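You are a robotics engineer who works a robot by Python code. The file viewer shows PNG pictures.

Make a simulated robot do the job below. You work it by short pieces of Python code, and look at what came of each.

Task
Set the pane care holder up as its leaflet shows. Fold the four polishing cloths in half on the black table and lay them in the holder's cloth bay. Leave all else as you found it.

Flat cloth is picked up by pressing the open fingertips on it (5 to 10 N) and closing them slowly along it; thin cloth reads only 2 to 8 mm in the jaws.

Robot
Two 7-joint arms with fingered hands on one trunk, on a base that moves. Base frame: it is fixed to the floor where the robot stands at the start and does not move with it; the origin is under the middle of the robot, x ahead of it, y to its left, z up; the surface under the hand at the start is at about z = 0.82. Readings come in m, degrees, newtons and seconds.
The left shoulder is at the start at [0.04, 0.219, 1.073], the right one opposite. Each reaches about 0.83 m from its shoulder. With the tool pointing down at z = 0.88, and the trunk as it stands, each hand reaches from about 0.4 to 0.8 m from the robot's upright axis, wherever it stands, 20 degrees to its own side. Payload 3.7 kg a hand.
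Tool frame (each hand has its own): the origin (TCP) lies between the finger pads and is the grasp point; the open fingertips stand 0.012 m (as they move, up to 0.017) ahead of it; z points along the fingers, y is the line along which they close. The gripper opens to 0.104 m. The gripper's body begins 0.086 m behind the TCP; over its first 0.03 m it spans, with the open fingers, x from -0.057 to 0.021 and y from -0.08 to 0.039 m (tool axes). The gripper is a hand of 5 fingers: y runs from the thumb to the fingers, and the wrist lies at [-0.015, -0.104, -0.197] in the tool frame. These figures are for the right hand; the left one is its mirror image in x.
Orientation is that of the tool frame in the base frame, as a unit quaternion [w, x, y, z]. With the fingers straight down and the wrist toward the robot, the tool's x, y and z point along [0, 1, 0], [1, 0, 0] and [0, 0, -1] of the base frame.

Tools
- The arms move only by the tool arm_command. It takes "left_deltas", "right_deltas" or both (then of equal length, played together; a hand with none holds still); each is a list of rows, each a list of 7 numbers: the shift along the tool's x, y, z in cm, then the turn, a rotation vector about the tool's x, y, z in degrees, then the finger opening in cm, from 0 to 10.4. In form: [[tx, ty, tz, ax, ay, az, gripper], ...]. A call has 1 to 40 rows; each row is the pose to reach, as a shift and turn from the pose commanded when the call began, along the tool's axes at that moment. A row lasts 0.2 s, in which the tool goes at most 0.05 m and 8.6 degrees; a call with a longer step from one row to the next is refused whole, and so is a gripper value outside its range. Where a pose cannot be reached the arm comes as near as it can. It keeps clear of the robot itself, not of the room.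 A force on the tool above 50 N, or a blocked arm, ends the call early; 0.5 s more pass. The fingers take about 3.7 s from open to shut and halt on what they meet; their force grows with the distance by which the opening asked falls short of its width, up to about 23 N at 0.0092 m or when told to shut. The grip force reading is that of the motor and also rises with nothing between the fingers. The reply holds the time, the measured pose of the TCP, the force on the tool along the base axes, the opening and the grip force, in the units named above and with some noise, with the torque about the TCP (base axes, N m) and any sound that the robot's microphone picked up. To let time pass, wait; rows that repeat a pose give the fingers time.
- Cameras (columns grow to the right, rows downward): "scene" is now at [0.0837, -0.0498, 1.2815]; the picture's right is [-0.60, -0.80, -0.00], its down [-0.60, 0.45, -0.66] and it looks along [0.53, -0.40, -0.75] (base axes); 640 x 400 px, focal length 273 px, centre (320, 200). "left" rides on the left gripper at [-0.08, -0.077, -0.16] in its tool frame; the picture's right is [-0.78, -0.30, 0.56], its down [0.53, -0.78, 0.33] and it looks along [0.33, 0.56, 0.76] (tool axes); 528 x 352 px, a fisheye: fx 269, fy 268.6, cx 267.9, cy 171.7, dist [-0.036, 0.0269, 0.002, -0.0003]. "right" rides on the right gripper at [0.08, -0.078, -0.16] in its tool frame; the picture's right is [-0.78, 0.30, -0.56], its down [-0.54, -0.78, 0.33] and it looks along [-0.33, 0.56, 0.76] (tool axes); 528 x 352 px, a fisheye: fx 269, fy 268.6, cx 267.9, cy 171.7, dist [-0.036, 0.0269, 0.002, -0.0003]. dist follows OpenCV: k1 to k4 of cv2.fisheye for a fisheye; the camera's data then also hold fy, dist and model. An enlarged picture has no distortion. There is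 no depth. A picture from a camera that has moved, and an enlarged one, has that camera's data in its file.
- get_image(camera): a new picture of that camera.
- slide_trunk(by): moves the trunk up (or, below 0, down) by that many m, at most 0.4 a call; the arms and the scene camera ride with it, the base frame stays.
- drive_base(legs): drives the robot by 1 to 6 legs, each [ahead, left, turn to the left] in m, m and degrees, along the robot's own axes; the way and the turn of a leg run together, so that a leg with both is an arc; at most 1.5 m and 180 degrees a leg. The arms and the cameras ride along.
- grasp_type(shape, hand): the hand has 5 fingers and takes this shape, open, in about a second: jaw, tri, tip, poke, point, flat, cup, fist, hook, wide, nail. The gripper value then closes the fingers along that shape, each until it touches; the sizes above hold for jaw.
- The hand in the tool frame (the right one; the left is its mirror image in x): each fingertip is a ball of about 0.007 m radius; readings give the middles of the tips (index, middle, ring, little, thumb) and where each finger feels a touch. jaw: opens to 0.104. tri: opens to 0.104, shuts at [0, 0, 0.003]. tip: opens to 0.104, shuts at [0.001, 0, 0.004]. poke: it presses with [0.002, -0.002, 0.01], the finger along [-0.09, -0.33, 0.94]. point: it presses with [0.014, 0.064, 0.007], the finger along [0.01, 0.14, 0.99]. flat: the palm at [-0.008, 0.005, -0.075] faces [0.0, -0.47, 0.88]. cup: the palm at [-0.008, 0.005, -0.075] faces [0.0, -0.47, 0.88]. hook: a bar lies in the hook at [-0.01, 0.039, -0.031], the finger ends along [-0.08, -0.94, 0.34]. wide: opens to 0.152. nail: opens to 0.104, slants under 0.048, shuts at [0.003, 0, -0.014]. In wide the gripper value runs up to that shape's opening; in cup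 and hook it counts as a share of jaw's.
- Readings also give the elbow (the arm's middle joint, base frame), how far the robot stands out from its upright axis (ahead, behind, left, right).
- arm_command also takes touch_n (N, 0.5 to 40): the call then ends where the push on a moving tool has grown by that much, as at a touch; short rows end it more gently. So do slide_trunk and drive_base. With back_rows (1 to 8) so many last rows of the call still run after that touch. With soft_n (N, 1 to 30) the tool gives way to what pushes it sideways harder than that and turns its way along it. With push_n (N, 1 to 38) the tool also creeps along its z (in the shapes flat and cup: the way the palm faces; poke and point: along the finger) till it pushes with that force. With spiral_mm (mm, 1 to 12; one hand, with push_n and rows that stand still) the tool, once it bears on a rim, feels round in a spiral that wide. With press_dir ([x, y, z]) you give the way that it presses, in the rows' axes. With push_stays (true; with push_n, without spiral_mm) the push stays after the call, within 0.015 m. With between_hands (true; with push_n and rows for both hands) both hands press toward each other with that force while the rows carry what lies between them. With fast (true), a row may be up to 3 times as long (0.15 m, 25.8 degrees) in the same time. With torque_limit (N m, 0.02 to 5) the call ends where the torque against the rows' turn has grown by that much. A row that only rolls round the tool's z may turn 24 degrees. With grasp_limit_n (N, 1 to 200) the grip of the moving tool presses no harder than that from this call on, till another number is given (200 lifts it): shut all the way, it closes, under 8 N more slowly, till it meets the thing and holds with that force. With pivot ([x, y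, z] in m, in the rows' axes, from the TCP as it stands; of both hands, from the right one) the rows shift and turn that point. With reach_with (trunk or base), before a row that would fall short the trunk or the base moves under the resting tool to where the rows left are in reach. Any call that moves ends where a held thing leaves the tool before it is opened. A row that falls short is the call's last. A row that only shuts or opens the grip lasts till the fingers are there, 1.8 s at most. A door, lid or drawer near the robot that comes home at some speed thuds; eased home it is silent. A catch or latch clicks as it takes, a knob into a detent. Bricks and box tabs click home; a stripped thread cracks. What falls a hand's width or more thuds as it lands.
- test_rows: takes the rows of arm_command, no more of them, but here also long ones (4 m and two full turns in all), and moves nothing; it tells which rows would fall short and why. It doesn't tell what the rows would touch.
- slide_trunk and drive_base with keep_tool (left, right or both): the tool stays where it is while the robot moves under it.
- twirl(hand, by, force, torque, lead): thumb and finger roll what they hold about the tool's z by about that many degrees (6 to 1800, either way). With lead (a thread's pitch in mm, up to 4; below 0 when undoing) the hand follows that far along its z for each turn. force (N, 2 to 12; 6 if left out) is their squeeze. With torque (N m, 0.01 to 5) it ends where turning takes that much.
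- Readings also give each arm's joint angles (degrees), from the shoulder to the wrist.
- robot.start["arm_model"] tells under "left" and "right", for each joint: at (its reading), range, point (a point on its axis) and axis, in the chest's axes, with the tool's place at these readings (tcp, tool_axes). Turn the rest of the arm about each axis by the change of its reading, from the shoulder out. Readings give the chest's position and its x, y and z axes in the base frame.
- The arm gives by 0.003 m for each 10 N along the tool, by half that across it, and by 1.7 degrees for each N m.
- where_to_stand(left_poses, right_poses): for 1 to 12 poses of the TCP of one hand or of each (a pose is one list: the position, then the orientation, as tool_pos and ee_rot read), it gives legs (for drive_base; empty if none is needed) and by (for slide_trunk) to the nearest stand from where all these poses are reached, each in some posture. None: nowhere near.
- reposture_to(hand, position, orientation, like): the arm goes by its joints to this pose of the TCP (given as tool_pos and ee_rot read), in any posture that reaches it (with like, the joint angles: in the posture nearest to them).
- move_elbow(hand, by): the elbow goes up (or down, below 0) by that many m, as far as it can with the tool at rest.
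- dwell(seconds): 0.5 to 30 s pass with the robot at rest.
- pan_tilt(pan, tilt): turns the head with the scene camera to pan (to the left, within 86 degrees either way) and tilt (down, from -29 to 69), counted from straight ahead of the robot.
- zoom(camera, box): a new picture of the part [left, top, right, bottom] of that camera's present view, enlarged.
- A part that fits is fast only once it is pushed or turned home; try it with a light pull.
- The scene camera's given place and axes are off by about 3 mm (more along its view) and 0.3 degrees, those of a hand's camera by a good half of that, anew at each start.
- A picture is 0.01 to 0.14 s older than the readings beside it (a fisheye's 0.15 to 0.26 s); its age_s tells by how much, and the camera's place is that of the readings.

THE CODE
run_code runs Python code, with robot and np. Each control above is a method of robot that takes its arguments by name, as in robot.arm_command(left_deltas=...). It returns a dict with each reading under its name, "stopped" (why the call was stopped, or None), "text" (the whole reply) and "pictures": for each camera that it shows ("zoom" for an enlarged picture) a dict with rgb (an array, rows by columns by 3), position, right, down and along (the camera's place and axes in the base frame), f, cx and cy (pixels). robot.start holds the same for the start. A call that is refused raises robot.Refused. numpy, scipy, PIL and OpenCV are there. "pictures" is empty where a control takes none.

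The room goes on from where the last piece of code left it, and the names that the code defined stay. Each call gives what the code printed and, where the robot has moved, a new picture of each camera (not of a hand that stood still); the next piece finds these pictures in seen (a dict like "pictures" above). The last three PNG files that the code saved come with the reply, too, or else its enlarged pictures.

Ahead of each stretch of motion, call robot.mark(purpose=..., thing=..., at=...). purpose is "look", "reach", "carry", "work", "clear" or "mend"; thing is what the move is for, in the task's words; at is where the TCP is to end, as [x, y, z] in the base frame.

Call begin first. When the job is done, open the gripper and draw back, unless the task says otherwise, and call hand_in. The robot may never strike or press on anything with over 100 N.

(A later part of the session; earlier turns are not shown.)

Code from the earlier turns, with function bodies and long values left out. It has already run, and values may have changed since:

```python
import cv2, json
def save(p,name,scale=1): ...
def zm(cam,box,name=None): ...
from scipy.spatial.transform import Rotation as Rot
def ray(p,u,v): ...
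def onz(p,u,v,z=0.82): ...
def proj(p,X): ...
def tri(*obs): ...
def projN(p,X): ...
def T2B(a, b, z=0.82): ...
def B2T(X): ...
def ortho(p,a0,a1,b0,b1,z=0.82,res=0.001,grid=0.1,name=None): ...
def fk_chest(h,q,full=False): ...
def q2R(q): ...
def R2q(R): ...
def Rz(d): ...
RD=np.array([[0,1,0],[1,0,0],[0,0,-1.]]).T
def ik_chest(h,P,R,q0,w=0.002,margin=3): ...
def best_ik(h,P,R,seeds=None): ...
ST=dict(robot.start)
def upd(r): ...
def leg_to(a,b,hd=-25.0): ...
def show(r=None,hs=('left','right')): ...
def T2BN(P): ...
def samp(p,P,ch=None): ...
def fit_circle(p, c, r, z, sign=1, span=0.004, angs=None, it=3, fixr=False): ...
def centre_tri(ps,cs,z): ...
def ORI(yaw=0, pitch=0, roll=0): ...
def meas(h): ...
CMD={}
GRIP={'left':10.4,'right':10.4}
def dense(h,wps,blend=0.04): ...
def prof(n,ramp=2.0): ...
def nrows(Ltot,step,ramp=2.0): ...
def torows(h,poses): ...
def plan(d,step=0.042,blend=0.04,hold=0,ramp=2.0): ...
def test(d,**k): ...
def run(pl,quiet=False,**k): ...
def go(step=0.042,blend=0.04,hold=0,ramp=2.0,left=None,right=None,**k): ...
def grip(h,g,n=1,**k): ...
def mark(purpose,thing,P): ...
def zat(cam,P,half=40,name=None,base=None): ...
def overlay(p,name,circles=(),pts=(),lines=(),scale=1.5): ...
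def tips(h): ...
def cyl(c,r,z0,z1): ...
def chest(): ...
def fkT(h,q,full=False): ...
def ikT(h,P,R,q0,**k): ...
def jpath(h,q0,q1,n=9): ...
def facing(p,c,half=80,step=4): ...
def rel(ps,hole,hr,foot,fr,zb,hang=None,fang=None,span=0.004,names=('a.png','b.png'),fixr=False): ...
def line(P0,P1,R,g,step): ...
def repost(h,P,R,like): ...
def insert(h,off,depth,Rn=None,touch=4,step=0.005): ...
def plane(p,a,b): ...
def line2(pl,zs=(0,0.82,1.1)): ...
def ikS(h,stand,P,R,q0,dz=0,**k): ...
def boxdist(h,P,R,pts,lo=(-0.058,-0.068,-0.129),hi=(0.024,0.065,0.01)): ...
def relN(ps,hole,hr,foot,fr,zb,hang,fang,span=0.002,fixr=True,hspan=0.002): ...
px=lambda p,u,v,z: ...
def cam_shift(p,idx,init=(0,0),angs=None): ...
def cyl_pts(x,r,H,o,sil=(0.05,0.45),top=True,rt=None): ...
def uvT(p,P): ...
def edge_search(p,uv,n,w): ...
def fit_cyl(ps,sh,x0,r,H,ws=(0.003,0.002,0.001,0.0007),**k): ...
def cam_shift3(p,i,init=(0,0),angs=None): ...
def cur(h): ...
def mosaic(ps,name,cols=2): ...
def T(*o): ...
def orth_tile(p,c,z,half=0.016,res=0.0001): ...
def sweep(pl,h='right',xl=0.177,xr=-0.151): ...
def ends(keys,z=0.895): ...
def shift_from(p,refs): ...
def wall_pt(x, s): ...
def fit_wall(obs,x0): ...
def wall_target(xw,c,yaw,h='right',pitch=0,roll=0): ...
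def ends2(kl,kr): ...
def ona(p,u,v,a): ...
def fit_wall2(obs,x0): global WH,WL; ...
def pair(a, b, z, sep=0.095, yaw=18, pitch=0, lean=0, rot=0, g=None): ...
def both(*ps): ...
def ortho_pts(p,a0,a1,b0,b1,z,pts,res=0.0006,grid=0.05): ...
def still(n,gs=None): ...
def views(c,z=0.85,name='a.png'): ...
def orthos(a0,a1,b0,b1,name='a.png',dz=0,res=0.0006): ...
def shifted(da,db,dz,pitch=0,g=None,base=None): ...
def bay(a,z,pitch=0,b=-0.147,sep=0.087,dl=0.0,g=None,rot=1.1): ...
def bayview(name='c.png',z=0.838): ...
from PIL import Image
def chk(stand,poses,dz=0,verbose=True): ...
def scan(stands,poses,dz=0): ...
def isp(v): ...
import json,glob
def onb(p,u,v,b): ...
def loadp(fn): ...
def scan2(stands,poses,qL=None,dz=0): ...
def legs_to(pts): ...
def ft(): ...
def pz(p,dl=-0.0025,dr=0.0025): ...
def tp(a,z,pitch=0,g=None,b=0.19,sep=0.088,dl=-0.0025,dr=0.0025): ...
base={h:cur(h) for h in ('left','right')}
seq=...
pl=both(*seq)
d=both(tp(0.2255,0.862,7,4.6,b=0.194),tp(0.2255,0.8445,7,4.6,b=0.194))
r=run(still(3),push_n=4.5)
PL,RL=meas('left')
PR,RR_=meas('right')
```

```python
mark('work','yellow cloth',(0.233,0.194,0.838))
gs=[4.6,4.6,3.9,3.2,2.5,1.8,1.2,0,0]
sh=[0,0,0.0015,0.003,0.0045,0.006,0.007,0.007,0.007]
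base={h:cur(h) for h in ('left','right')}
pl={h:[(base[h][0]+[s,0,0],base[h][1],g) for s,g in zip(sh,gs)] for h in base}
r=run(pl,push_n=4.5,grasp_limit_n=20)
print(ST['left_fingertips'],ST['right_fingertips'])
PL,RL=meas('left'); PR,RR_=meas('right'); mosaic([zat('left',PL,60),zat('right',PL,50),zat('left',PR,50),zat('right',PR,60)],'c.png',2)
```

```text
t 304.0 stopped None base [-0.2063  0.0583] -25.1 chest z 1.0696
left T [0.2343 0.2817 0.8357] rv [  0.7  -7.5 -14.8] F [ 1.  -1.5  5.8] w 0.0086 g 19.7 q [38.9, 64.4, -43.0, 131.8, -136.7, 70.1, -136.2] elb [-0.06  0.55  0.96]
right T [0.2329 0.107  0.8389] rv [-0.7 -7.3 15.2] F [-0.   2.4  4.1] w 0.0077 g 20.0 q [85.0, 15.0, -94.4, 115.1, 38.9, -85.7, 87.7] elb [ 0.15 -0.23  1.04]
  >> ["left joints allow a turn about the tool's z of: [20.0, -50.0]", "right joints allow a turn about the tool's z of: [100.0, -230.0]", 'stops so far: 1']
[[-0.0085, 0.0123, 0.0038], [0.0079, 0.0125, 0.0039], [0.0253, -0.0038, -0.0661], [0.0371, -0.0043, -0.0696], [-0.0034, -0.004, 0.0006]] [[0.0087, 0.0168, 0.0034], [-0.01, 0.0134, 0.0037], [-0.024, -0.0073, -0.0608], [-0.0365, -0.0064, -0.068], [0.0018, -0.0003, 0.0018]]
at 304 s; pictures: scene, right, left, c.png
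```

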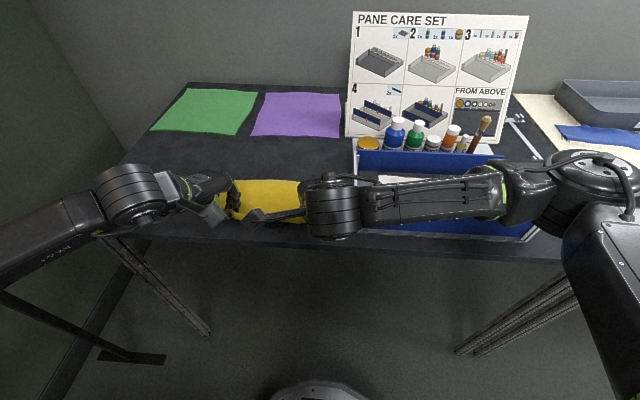

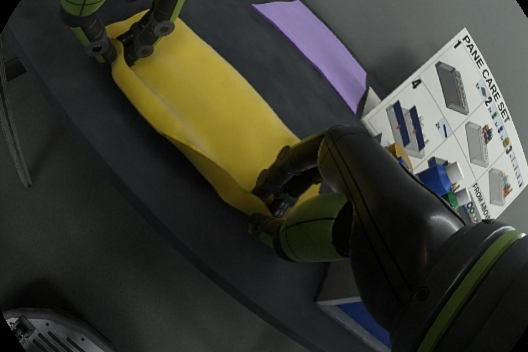

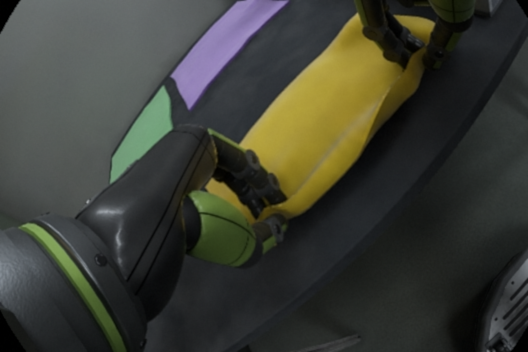

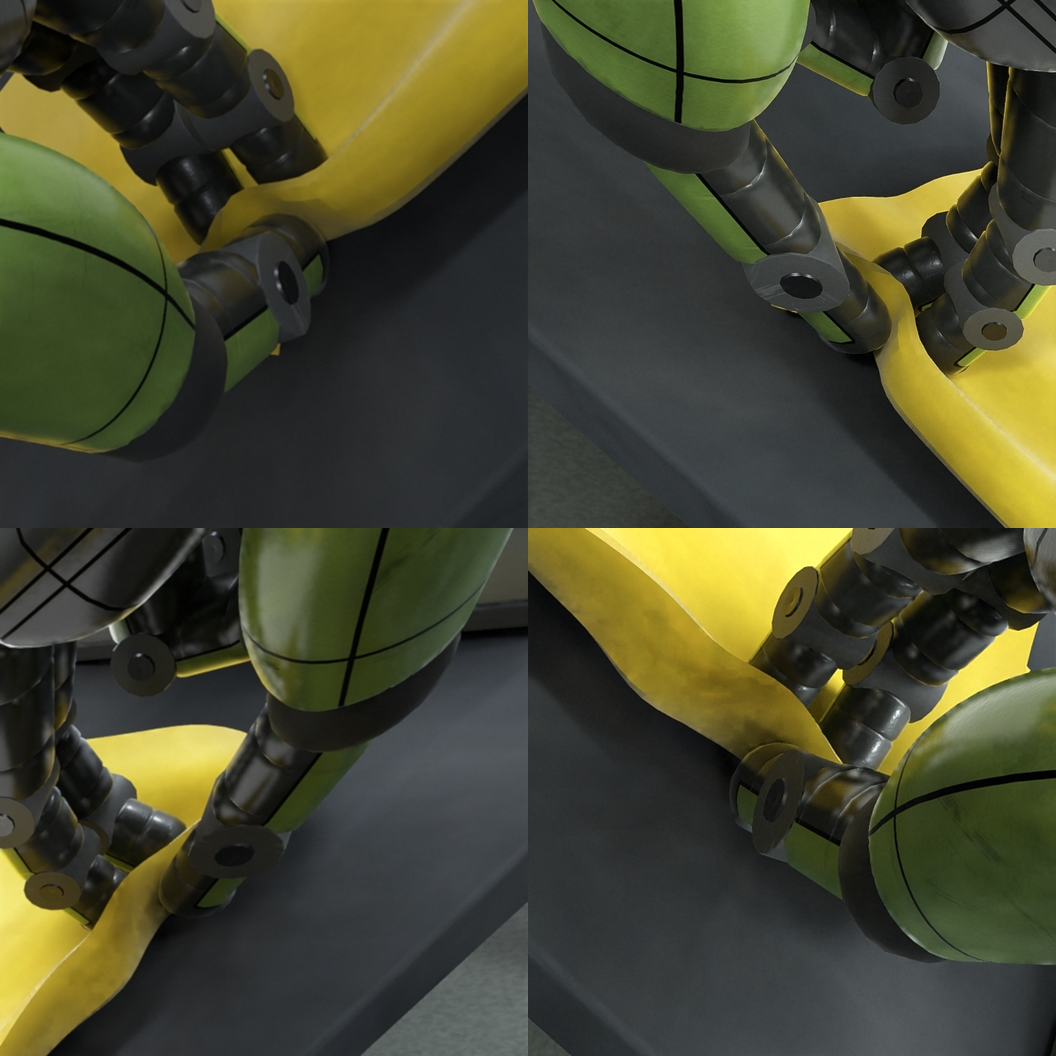

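```python
mark('carry','yellow cloth',(0.363,-0.147,0.865))
d=both(tp(0.236,0.88,4,0,b=0.194),tp(0.228,0.965,0,0,b=0.19),bay(0.20,0.988,b=0.10),bay(0.183,0.988,b=0.0),bay(0.183,0.978))
r=test(d,step=0.028)
if 'every row' in r['text']:
    r=go(step=0.028,**d)
    views((0.183,-0.147),0.91,'a.png')
```

```text
19 every row is in reach
left fingertips at the last pose, as now bent (base frame): [[0.141, -0.146, 0.967], [0.152, -0.133, 0.967], [0.151, -0.11, 1.037], [0.157, -0.1, 1.041], [0.133, -0.131, 0.971]]
right fingertips at the last pose, as now bent (base frame): [[0.087, -0.285, 0.976], [0.081, -0.303, 0.975], [0.058, -0.313, 1.04], [0.056, -0.325, 1.047], [0.068, -0.289, 0.977]]
t 309.0 stopped None base [-0.2063  0.0583] -25.1 chest z 1.0711
left T [ 0.1808 -0.061   0.9714] rv [  0.3   0.5 -14.2] F [-0.3 -0.4 -0.1] w 0.0067 g 19.6 q [102.3, 2.2, -81.8, 106.6, -112.4, 94.8, -91.6] elb [0.14 0.27 1.14]
right T [ 0.1844 -0.2346  0.9797] rv [-0.   0.2 15.7] F [ 0.   0.4 -0.1] w 0.0074 g 19.6 q [89.3, 81.6, -64.7, 129.9, 85.4, -78.2, 33.9] elb [-0.1  -0.48  1.08]
  >> ["left joints allow a turn about the tool's z of: [60.0, -80.0]", "right joints allow a turn about the tool's z of: [150.0, -200.0]", 'stops so far: 1']
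at 309 s; pictures: scene, right, left, a.png, b.png
```

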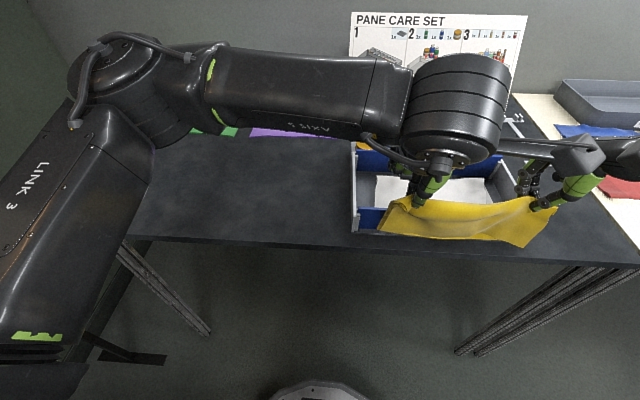

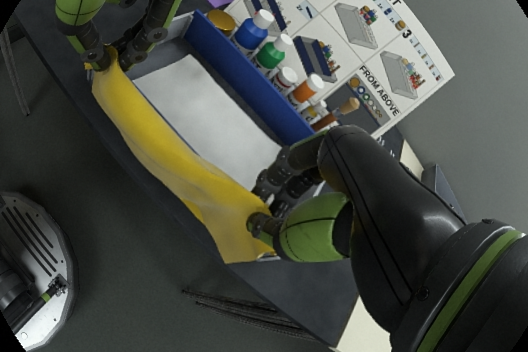

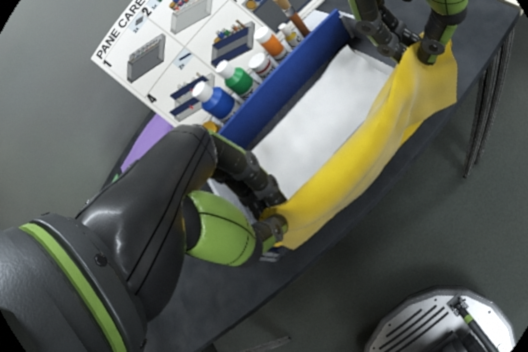

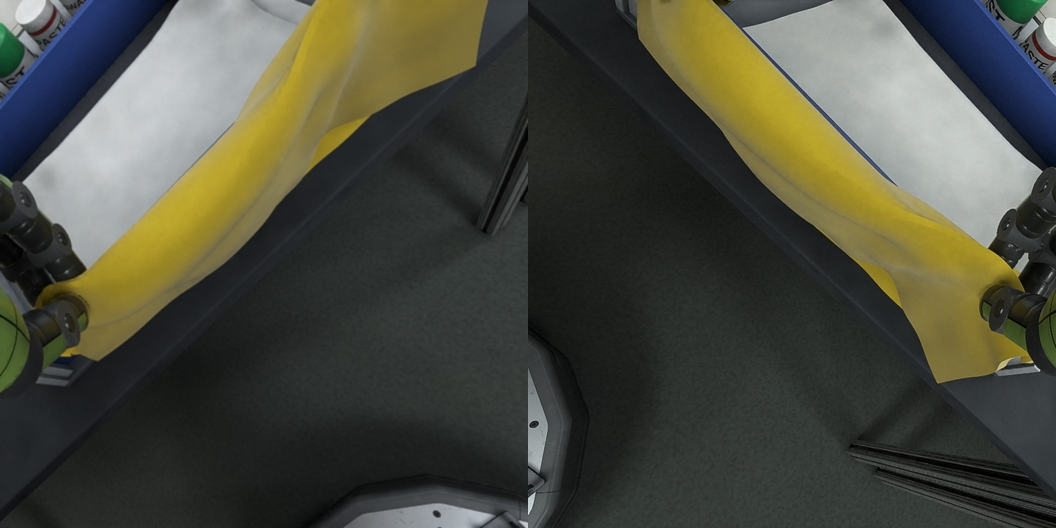

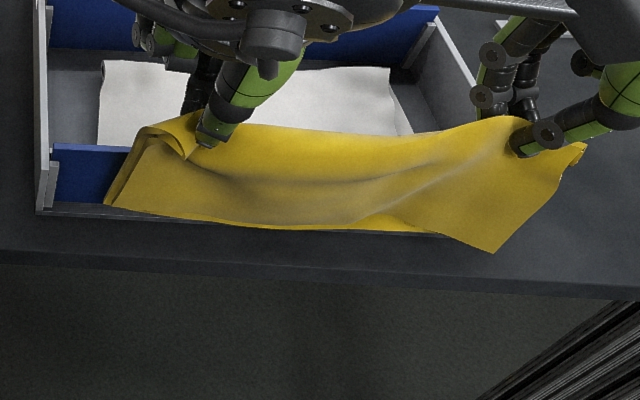

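```python
mosaic([zm('scene',[370,185,450,245]),zm('scene',[490,190,570,255]),zat('right',(0.18,-0.05,0.95),45),zat('left',(0.18,-0.245,0.95),50)],'a.png',2)
```

```text
at 309 s; pictures: a.png
```

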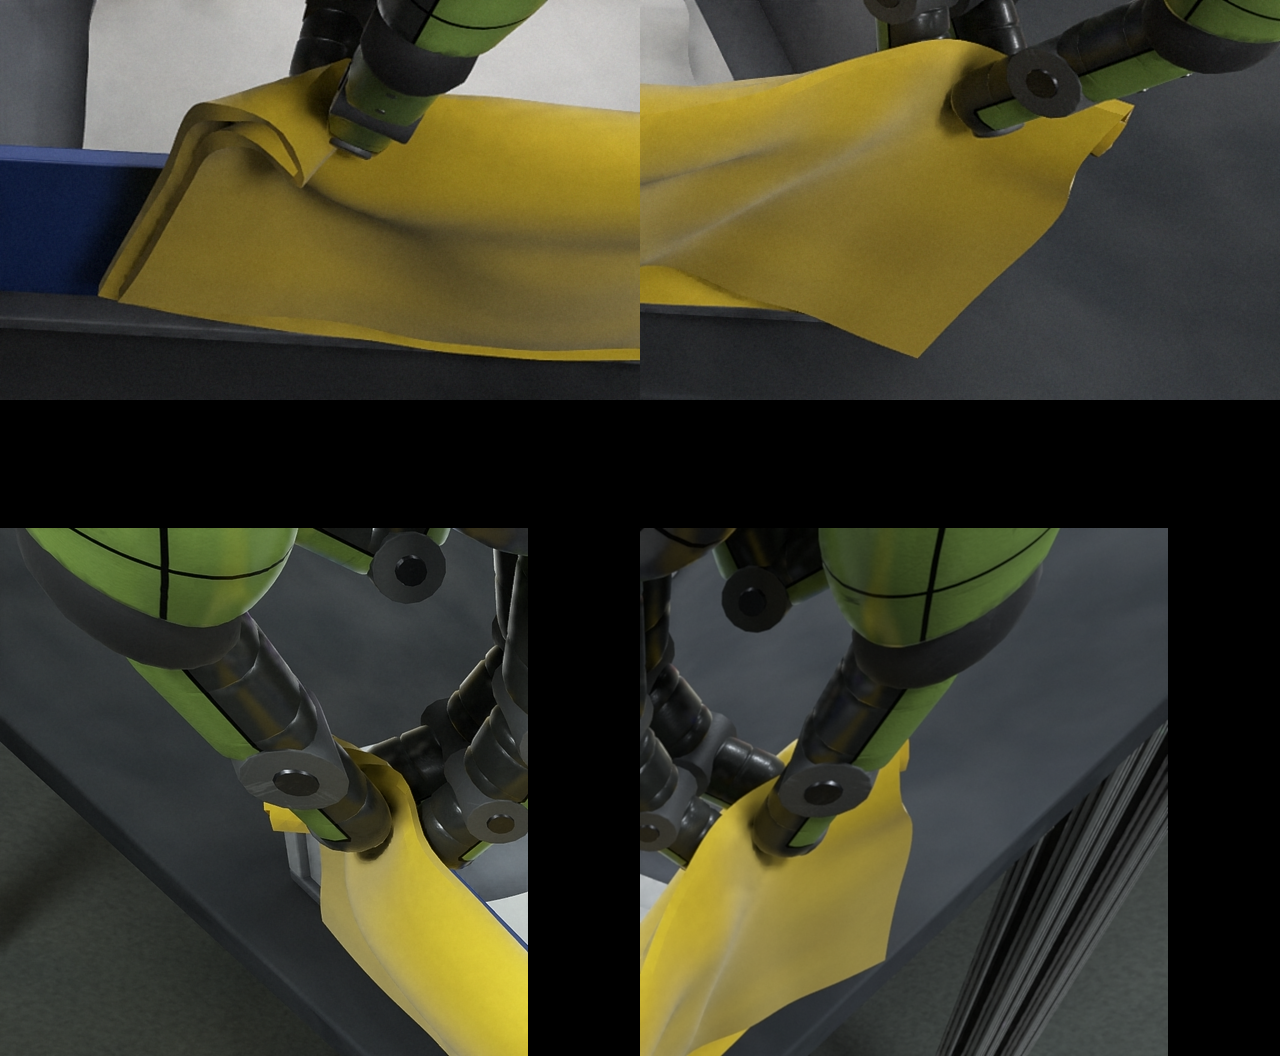

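```python
dB=both(bay(0.215,0.947),bay(0.26,0.918),bay(0.295,0.889,2),bay(0.338,0.872,10,dl=-0.002))
r=test(dB,step=0.017)
if 'every row' in r['text']:
    r=go(step=0.017,**dB)
    bayview('a.png',0.845)
```

```text
14 every row is in reach
left fingertips at the last pose, as now bent (base frame): [[0.282, -0.209, 0.867], [0.291, -0.195, 0.867], [0.279, -0.168, 0.935], [0.286, -0.158, 0.939], [0.273, -0.193, 0.867]]
right fingertips at the last pose, as now bent (base frame): [[0.228, -0.349, 0.873], [0.222, -0.368, 0.873], [0.19, -0.375, 0.939], [0.187, -0.386, 0.944], [0.21, -0.354, 0.872]]
t 312.5 stopped None base [-0.2063  0.0583] -25.1 chest z 1.071
left T [ 0.3339 -0.0591  0.869 ] rv [  1.2  -9.9 -13.8] F [-0.5 -0.5  0.3] w 0.0067 g 20.1 q [91.7, 3.1, -96.4, 87.5, -134.6, 73.1, -100.6] elb [0.15 0.27 1.08]
right T [ 0.3394 -0.2339  0.8739] rv [ -1.3 -10.   16.4] F [-0.3  0.7  0.1] w 0.0074 g 19.8 q [75.2, 67.0, -75.2, 108.1, 60.5, -52.0, 30.7] elb [-0.03 -0.45  1.04]
  >> ["left joints allow a turn about the tool's z of: [50.0, -70.0]", "right joints allow a turn about the tool's z of: [150.0, -180.0]", 'stops so far: 1']
at 313 s; pictures: scene, right, left, a.png
```

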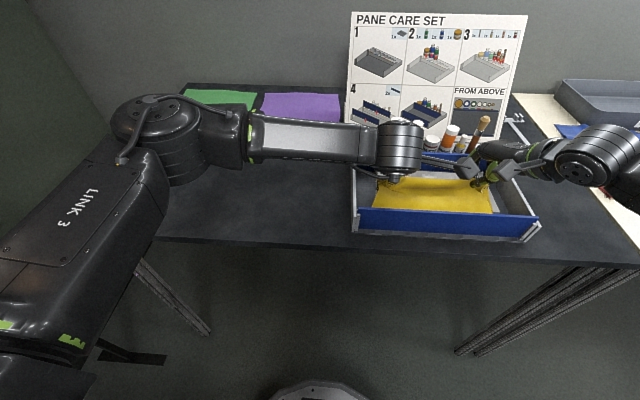

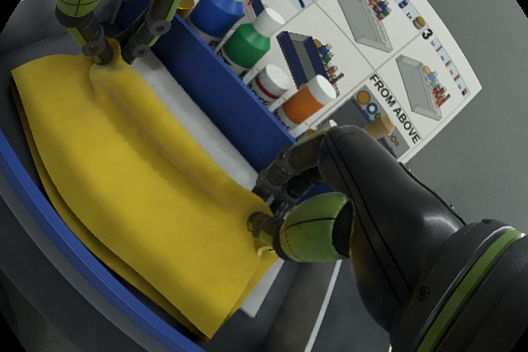

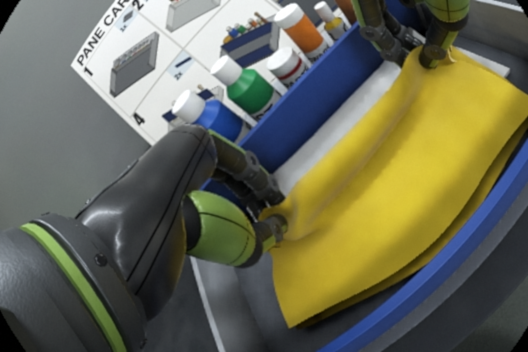

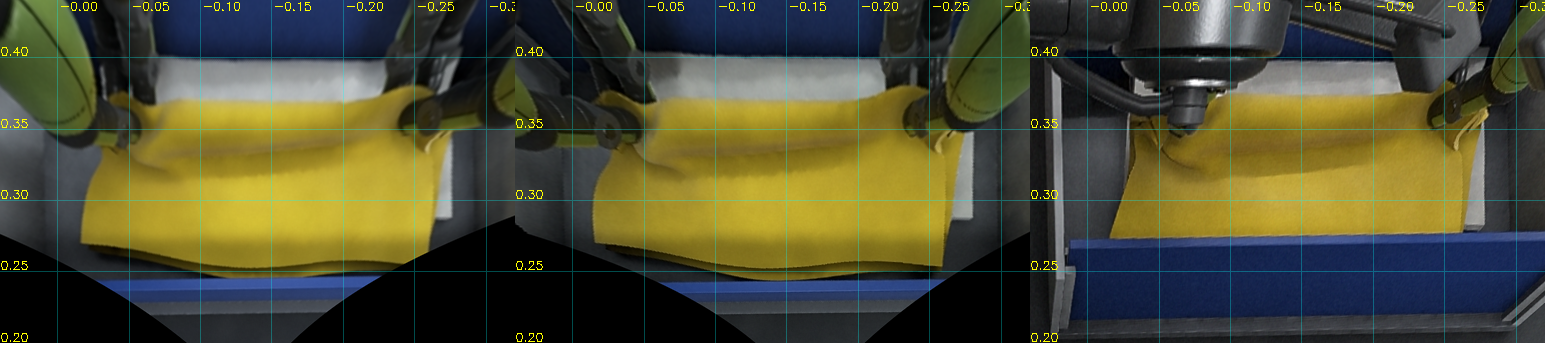

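```python
dC=both(bay(0.358,0.860,15,dl=-0.001))
r=go(step=0.006,touch_n=3,**dC)
mark('clear','yellow cloth',(0.33,-0.147,0.96))
base={h:cur(h) for h in ('left','right')}
seq=[shifted(-0.002,0,0.0,0,1.2,base),shifted(-0.003,0,0.002,0,2.2,base),shifted(-0.003,0,0.012,0,2.4,base),shifted(-0.005,0,0.03,0,2.4,base),shifted(-0.014,0,0.055,-4,2.6,base),shifted(-0.03,0,0.08,-10,3.2,base),shifted(-0.045,0,0.10,-15,3.8,base)]
r=run(both(*seq))
bayview('a.png',0.848)
views((0.32,-0.143),0.85,'c.png')
```

```text
t 314.3 stopped None base [-0.2063  0.0583] -25.1 chest z 1.071
left T [ 0.3539 -0.0592  0.8583] rv [  2.2 -14.9 -13.7] F [-0.9 -0.4  2.4] w 0.0062 g 19.8 q [90.5, 2.1, -99.3, 85.4, -141.4, 71.0, -98.1] elb [0.15 0.27 1.07]
right T [ 0.3596 -0.2334  0.8617] rv [ -1.6 -15.   16.1] F [-0.7  0.7  1.1] w 0.0074 g 20.1 q [71.7, 65.9, -75.1, 106.3, 52.9, -45.7, 34.0] elb [-0.02 -0.45  1.03]
  >> ["left joints allow a turn about the tool's z of: [50.0, -70.0]", "right joints allow a turn about the tool's z of: [150.0, -180.0]", 'stops so far: 1']
t 316.1 stopped None base [-0.2063  0.0583] -25.1 chest z 1.0719
left T [ 0.3094 -0.0594  0.9575] rv [  0.6   0.  -14.1] F [-0.4 -0.1  0. ] w 0.037 g 0.1 q [99.5, 2.3, -86.1, 83.2, -115.5, 81.5, -111.6] elb [0.15 0.27 1.13]
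right T [ 0.314  -0.2338  0.9619] rv [ 0.3 -0.2 16.4] F [-0.   0.1  0.1] w 0.0362 g 0.1 q [88.0, 64.2, -70.8, 104.3, 78.6, -72.8, 24.1] elb [-0.01 -0.44  1.07]
  >> ["left joints allow a turn about the tool's z of: [40.0, -60.0]", "right joints allow a turn about the tool's z of: [170.0, -110.0]", 'stops so far: 1']
at 316 s; pictures: scene, right, left, a.png, c.png, b.png
```

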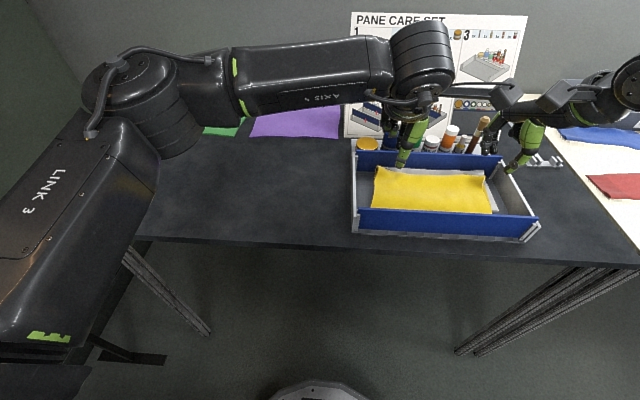

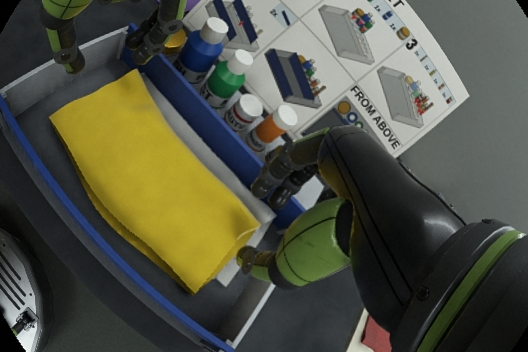

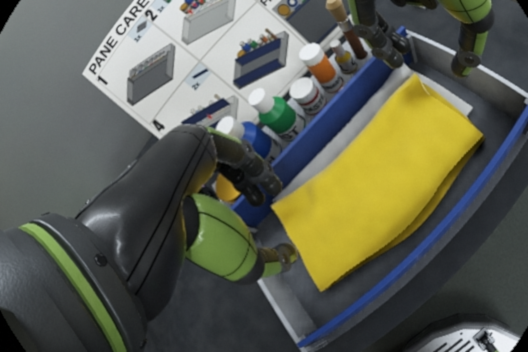

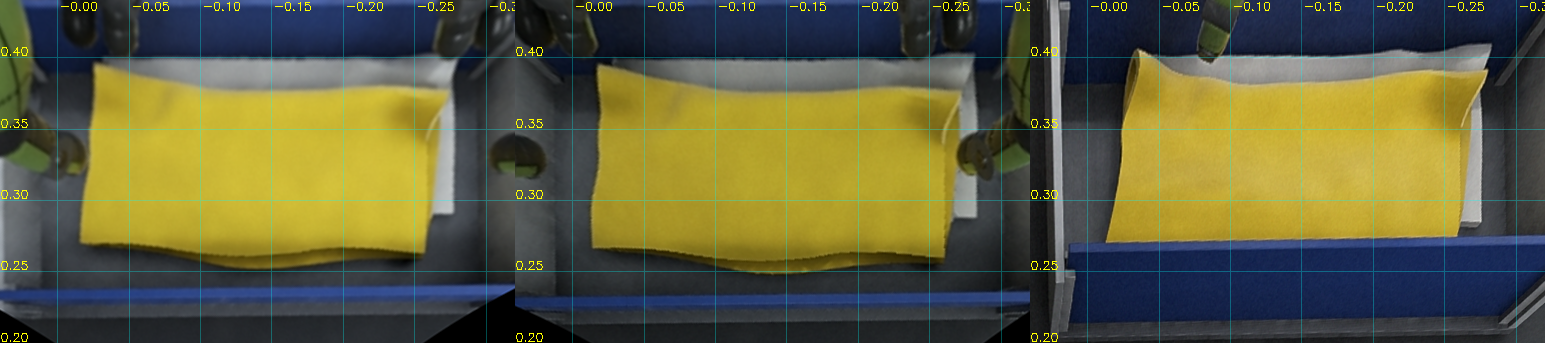

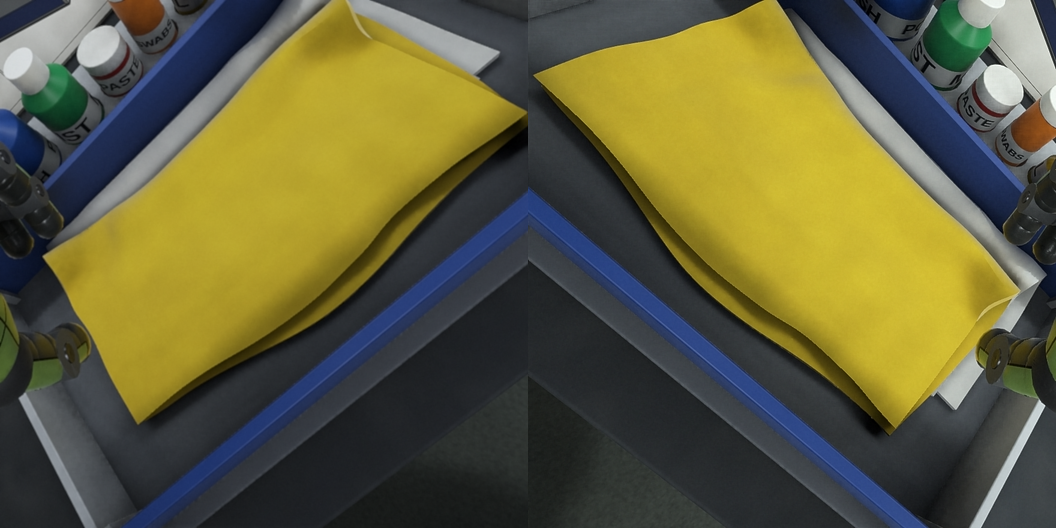

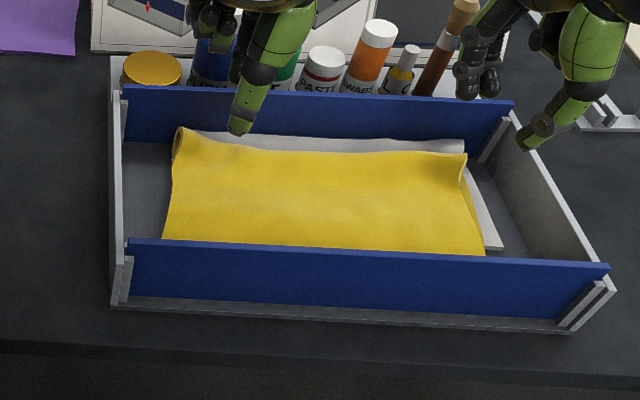

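```python
cand=[]
for fn in sorted(glob.glob('pics/*_scene.json')):
    j=json.load(open(fn)); P=B2T(j['position'])
    if P[1]>0.18: cand.append(fn)
print(cand[:3],len(cand))
SA=loadp(cand[0])
SB=robot.get_image(camera='scene')['pictures']['scene']
mosaic([ortho_pts(SA,0.48,0.84,0.0,0.66,0.826,[],res=0.0005,grid=0.05)],'a.png',1)
Image.fromarray(cv2.resize(SA['rgb'][40:230,440:640],None,fx=4,fy=4,interpolation=cv2.INTER_CUBIC)).save('b.png')
zB=zm('scene',[300,0,540,150],'c.png')
```

```text
['pics/643_scene.json', 'pics/645_scene.json', 'pics/647_scene.json'] 30
at 316 s; pictures: a.png, b.png, c.png
```

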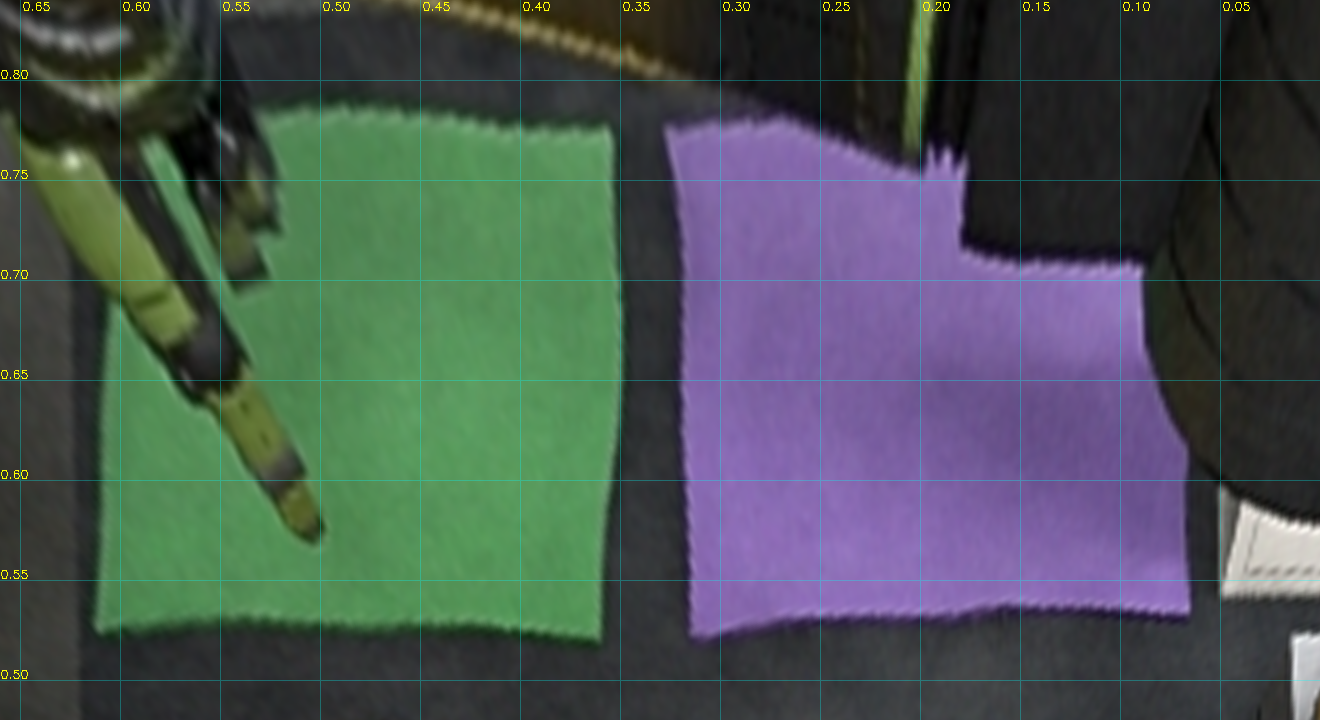

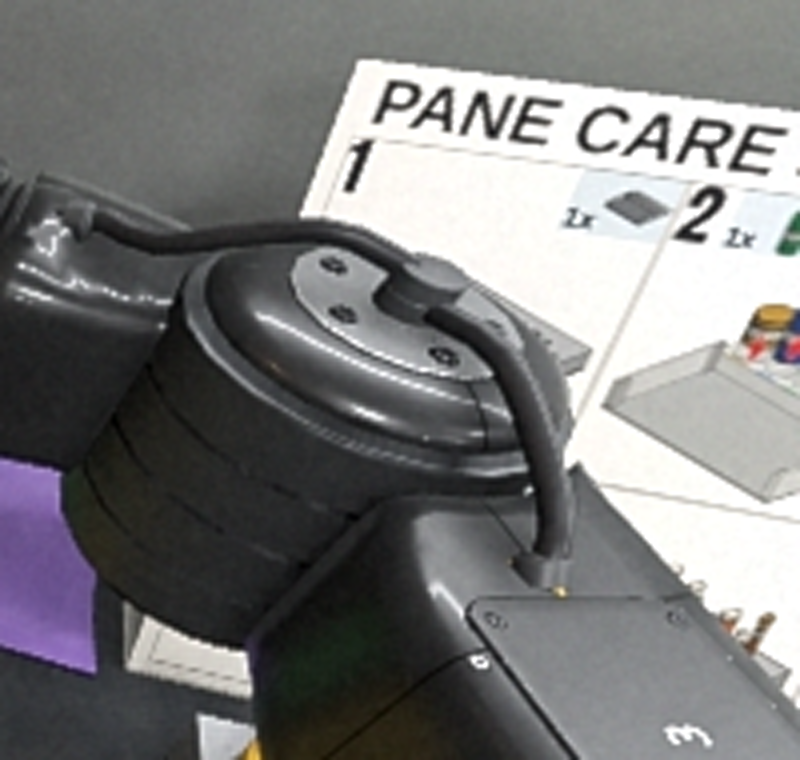

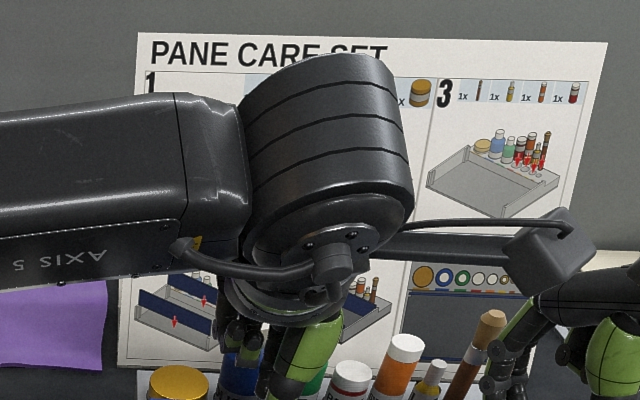

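```python
TLf=T((SA,529.1,54.6),(zB,138,32)); BLf=T((SA,470.9,207.6),(zB,117,368)); print(TLf,BLf)
LT=np.array(TLf[0]); LB=np.array(BLf[0])
# leaflet as point cloud (front sheet), bottles as points
uu,vv=np.meshgrid(np.linspace(0,1,40),np.linspace(0,0.39,40))
LEAF=np.array([LB+(LT-LB)*u+np.array([0,-v,0]) for u,v in zip(uu.ravel(),vv.ravel())])
BOT=np.array([[0.435,-0.063,0.945],[0.435,-0.11,0.941],[0.435,-0.19,0.935],[0.435,-0.252,0.958]])
def segd(A,B,Q):
    t=np.clip((Q-A)@(B-A)/((B-A)@(B-A)),0,1); return np.linalg.norm(Q-(A+t[:,None]*(B-A)),axis=1).min()
def boxd(P,R,Q,lo,hi):
    X=(Q-P)@R; d=np.maximum(np.maximum(np.array(lo)-X,X-np.array(hi)),0); return np.linalg.norm(d,axis=1).min()
def clear_r(st,P,R,dz=0):
    q,e,el,wr=ikS('right',st,P,R,np.array([85,10,-85,60,60,-60,40.]),dz)
    W=P+R@np.array([-0.015,-0.104,-0.197]); Hb=P+R@np.array([-0.015,-0.03,-0.10])
    return dict(e=round(e,4),elb=el.round(2),fore_leaf=round(segd(el,W,LEAF)-0.055,3),wrist_leaf=round(segd(W,Hb,LEAF)-0.045,3),hand_leaf=round(boxd(P,R,LEAF,[-0.058,-0.068,-0.129],[0.024,0.05,-0.03]),3),fore_bot=round(segd(el,W,BOT)-0.055,3),elb_bot=round(np.linalg.norm(BOT-el,axis=1).min()-0.085,3),q=np.round(q).astype(int))
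for st in [(0.0,0.13,0),(0.0,0.2,0),(0.0,0.2,-6)]:
    for b,yaw,roll in [(0.11,15,0),(0.125,15,0),(0.125,8,0),(0.12,12,-4)]:
        print(st,b,yaw,roll,clear_r(st,np.array([0.657,b,0.838]),ORI(yaw+2,0,roll)))
```

```text
(array([0.6946, 0.0509, 1.0879]), [0.0009, 0.0009]) (array([0.5416, 0.0492, 0.8248]), [0.0004, 0.0004])
(0.0, 0.13, 0) 0.11 15 0 {'e': np.float64(0.0), 'elb': array([ 0.35, -0.14,  1.04]), 'fore_leaf': np.float64(0.034), 'wrist_leaf': np.float64(-0.013), 'hand_leaf': np.float64(0.0), 'fore_bot': np.float64(0.037), 'elb_bot': np.float64(0.047), 'q': array([ 83,  13, -85,  61,  61, -59,  37])}
(0.0, 0.13, 0) 0.125 15 0 {'e': np.float64(0.0), 'elb': array([ 0.35, -0.13,  1.04]), 'fore_leaf': np.float64(0.038), 'wrist_leaf': np.float64(0.002), 'hand_leaf': np.float64(0.001), 'fore_bot': np.float64(0.039), 'elb_bot': np.float64(0.044), 'q': array([ 83,  11, -85,  59,  61, -59,  38])}
(0.0, 0.13, 0) 0.125 8 0 {'e': np.float64(0.0), 'elb': array([ 0.35, -0.12,  1.04]), 'fore_leaf': np.float64(0.046), 'wrist_leaf': np.float64(0.007), 'hand_leaf': np.float64(0.006), 'fore_bot': np.float64(0.041), 'elb_bot': np.float64(0.044), 'q': array([ 84,  10, -86,  60,  57, -62,  47])}
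(0.0, 0.13, 0) 0.12 12 -4 {'e': np.float64(0.0), 'elb': array([ 0.35, -0.12,  1.04]), 'fore_leaf': np.float64(0.048), 'wrist_leaf': np.float64(0.008), 'hand_leaf': np.float64(0.004), 'fore_bot': np.float64(0.043), 'elb_bot': np.float64(0.047), 'q': array([ 84,   9, -87,  60,  57, -62,  42])}
(0.0, 0.2, 0) 0.11 15 0 {'e': np.float64(0.0), 'elb': array([ 0.34, -0.12,  1.04]), 'fore_leaf': np.float64(0.034), 'wrist_leaf': np.float64(-0.013), 'hand_leaf': np.float64(0.0), 'fore_bot': np.float64(0.038), 'elb_bot': np.float64(0.054), 'q': array([ 83,  23, -84,  67,  64, -58,  32])}
(0.0, 0.2, 0) 0.125 15 0 {'e': np.float64(0.0), 'elb': array([ 0.34, -0.11,  1.04]), 'fore_leaf': np.float64(0.038), 'wrist_leaf': np.float64(0.002), 'hand_leaf': np.float64(0.001), 'fore_bot': np.float64(0.04), 'elb_bot': np.float64(0.05), 'q': array([ 83,  21, -84,  66,  63, -58,  34])}
(0.0, 0.2, 0) 0.125 8 0 {'e': np.float64(0.0), 'elb': array([ 0.34, -0.11,  1.04]), 'fore_leaf': np.float64(0.046), 'wrist_leaf': np.float64(0.007), 'hand_leaf': np.float64(0.006), 'fore_bot': np.float64(0.043), 'elb_bot': np.float64(0.051), 'q': array([ 83,  20, -85,  67,  59, -61,  43])}
(0.0, 0.2, 0) 0.12 12 -4 {'e': np.float64(0.0), 'elb': array([ 0.34, -0.11,  1.04]), 'fore_leaf': np.float64(0.048), 'wrist_leaf': np.float64(0.008), 'hand_leaf': np.float64(0.004), 'fore_bot': np.float64(0.046), 'elb_bot': np.float64(0.053), 'q': array([ 84,  20, -87,  67,  59, -61,  39])}
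(0.0, 0.2, -6) 0.11 15 0 {'e': np.float64(0.0), 'elb': array([ 0.32, -0.1 ,  1.04]), 'fore_leaf': np.float64(0.034), 'wrist_leaf': np.float64(-0.013), 'hand_leaf': np.float64(0.0), 'fore_bot': np.float64(0.041), 'elb_bot': np.float64(0.064), 'q': array([ 83,  13, -83,  58,  66, -56,  26])}
(0.0, 0.2, -6) 0.125 15 0 {'e': np.float64(0.0), 'elb': array([ 0.32, -0.09,  1.04]), 'fore_leaf': np.float64(0.038), 'wrist_leaf': np.float64(0.002), 'hand_leaf': np.float64(0.001), 'fore_bot': np.float64(0.045), 'elb_bot': np.float64(0.062), 'q': array([ 83,  11, -84,  57,  65, -57,  28])}
(0.0, 0.2, -6) 0.125 8 0 {'e': np.float64(0.0), 'elb': array([ 0.32, -0.09,  1.04]), 'fore_leaf': np.float64(0.046), 'wrist_leaf': np.float64(0.007), 'hand_leaf': np.float64(0.006), 'fore_bot': np.float64(0.05), 'elb_bot': np.float64(0.062), 'q': array([ 83,  10, -85,  58,  61, -59,  38])}
(0.0, 0.2, -6) 0.12 12 -4 {'e': np.float64(0.0), 'elb': array([ 0.33, -0.09,  1.04]), 'fore_leaf': np.float64(0.048), 'wrist_leaf': np.float64(0.008), 'hand_leaf': np.float64(0.004), 'fore_bot': np.float64(0.052), 'elb_bot': np.float64(0.064), 'q': array([ 84,  10, -86,  58,  61, -59,  33])}
at 316 s; pictures: none, as the robot has not moved
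```

```python
def ppose(aL,bL,aR,bR,z,g=None,rot=2.5,pitch=0.8,yl=18,yr=12,rl=-2.5,rr=-4,dl=-0.0025,dr=0.0025):
    def O(y,r): return Rz(rot)@Rot.from_euler('y',-pitch,degrees=True).as_matrix()@Rot.from_euler('x',r,degrees=True).as_matrix()@Rz(y)@RD
    return {'left':(np.array([aL,bL,z+dl]),O(-yl,rl),g),'right':(np.array([aR,bR,z+dr]),O(yr,rr),g)}
pp=ppose(0.652,0.29,0.66,0.122,0.837)
print(clear_r((0,0.15,0),pp['right'][0],pp['right'][1]))
scan2([(0,0.15,0)],[('h',ppose(0.652,0.29,0.66,0.122,0.96)),('p',pp)])
bs=B2T(list(ST['robot x, y, heading'][:2])+[0])[:2]; off=bs-np.array([0.0,0.15])
mid=pair(0.335,0.03,0.968,sep=0.088,yaw=15,rot=1,g=4.6)
hv=ppose(0.597+off[0],0.335+off[1],0.605+off[0],0.163+off[1],0.945,g=5.0)
d=both(mid,hv); r=test(d)
if 'every row' in r['text']:
    mark('reach','purple cloth',(0.656,0.206,0.84))
    go(**d)
    r=upd(robot.drive_base(legs=[leg_to(0.0,0.15)])); CMD.clear(); show(r)
    orthos(0.49,0.82,0.03,0.36,'a.png')
```

```text
{'e': np.float64(0.0), 'elb': array([ 0.35, -0.11,  1.04]), 'fore_leaf': np.float64(0.047), 'wrist_leaf': np.float64(0.009), 'hand_leaf': np.float64(0.006), 'fore_bot': np.float64(0.045), 'elb_bot': np.float64(0.048), 'q': array([ 85,  12, -87,  61,  58, -61,  40])}
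(0, 0.15, 0) ped 0.39  | l e 0.000 m 19(q7) elb [0.32 0.52] q [  82   31  -84   72 -115   54 -148] | r e 0.000 m 33(q2) elb [ 0.35 -0.11] q [ 84  12 -85  61  57 -62  40]
10 every row is in reach
left fingertips at the last pose, as now bent (base frame): [[0.472, 0.031, 0.938], [0.483, 0.045, 0.937], [0.469, 0.081, 0.995], [0.475, 0.091, 1.0], [0.437, 0.072, 0.937]]
right fingertips at the last pose, as now bent (base frame): [[0.418, -0.099, 0.942], [0.415, -0.117, 0.943], [0.38, -0.122, 1.004], [0.377, -0.133, 1.011], [0.364, -0.098, 0.944]]
t 319.1 stopped None base [-0.2063  0.0583] -25.1 chest z 1.0708
left T [0.392  0.2437 0.9411] rv [ -2.5  -1.  -15.6] F [-0.5 -0.   0. ] w 0.0482 g 0.0 q [93.0, 45.0, -82.3, 89.7, -105.7, 65.5, -147.6] elb [0.07 0.48 1.09]
right T [0.3985 0.0715 0.946 ] rv [-4.1 -0.4 14.6] F [0.1 0.4 0.2] w 0.0482 g 0.0 q [93.4, 11.0, -80.9, 74.2, 60.4, -78.2, 48.0] elb [ 0.15 -0.21  1.09]
  >> ["left joints allow a turn about the tool's z of: [10.0, -130.0]", "right joints allow a turn about the tool's z of: [80.0, -80.0]", 'stops so far: 1']
t 321.5 stopped None base [-0.0003  0.1429] -25.1 chest z 1.0707
left T [0.5964 0.3328 0.941 ] rv [ -2.5  -1.  -15.8] F [-0.6  0.2  0.3] w 0.0482 g 0.1 q [93.0, 45.0, -82.3, 89.7, -105.7, 65.5, -147.5] elb [0.28 0.57 1.09]
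right T [0.602  0.1613 0.9461] rv [-4.1 -0.4 14.5] F [-0.   0.1  0.2] w 0.0485 g 0.0 q [93.4, 11.0, -80.9, 74.4, 60.4, -78.2, 48.1] elb [ 0.35 -0.12  1.09]
at 322 s; pictures: scene, right, left, a.png
```

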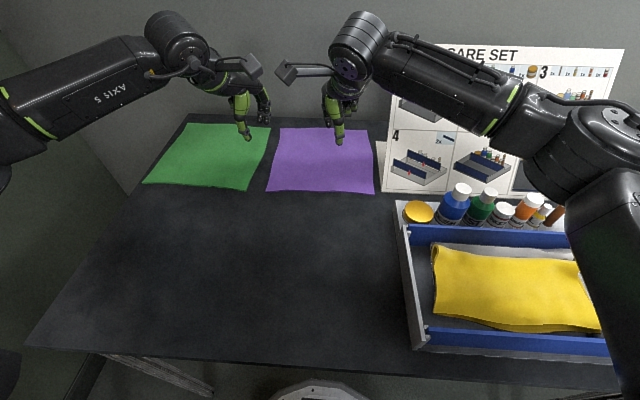

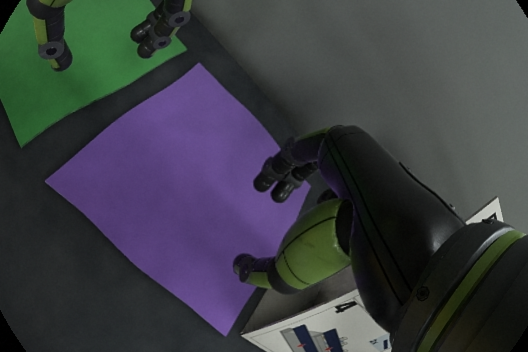

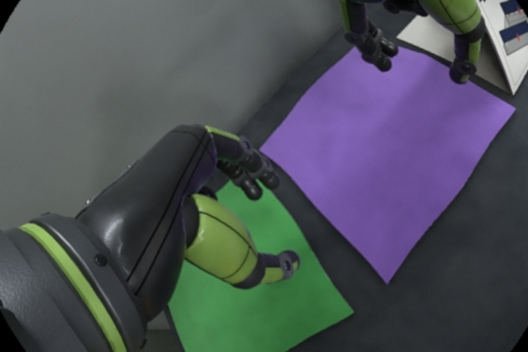

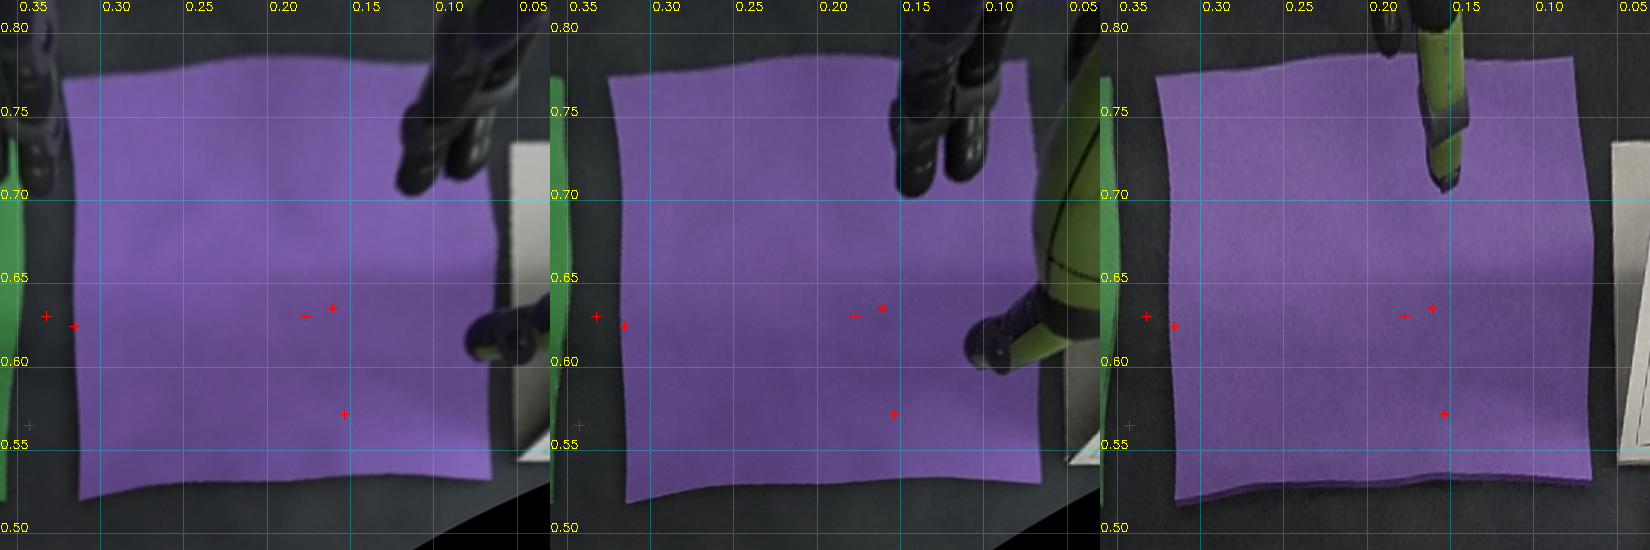

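```python
d=both(ppose(0.648,0.297,0.656,0.129,0.915,g=5.0),ppose(0.6515,0.291,0.659,0.123,0.875,g=5.0))
r=test(d,step=0.025)
if 'every row' in r['text']:
    go(step=0.025,**d)
    mosaic([zat('scene',(0.64,0.07,0.97),45),zat('left',(0.62,0.06,0.93),80)],'a.png',2)
```

```text
7 every row is in reach
left fingertips at the last pose, as now bent (base frame): [[0.731, -0.039, 0.869], [0.744, -0.026, 0.869], [0.725, 0.014, 0.926], [0.73, 0.024, 0.932], [0.689, 0.01, 0.868]]
right fingertips at the last pose, as now bent (base frame): [[0.682, -0.164, 0.873], [0.679, -0.182, 0.874], [0.639, -0.186, 0.935], [0.636, -0.197, 0.942], [0.618, -0.161, 0.874]]
t 323.4 stopped None base [-0.0003  0.1429] -25.1 chest z 1.071
left T [0.6516 0.2903 0.8728] rv [ -2.5  -1.1 -15.5] F [-0.4 -0.2  0.2] w 0.0482 g 0.1 q [86.7, 33.0, -84.8, 74.5, -110.6, 57.3, -148.5] elb [0.32 0.52 1.06]
right T [0.6589 0.1227 0.8778] rv [-4.1 -0.4 14.5] F [0.  0.  0.2] w 0.0485 g 0.1 q [86.3, 11.1, -81.5, 61.9, 57.6, -67.4, 38.3] elb [ 0.35 -0.12  1.05]
  >> ["left joints allow a turn about the tool's z of: [10.0, -100.0]", "right joints allow a turn about the tool's z of: [60.0, -50.0]", 'stops so far: 1']
at 323 s; pictures: scene, right, left, a.png
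```

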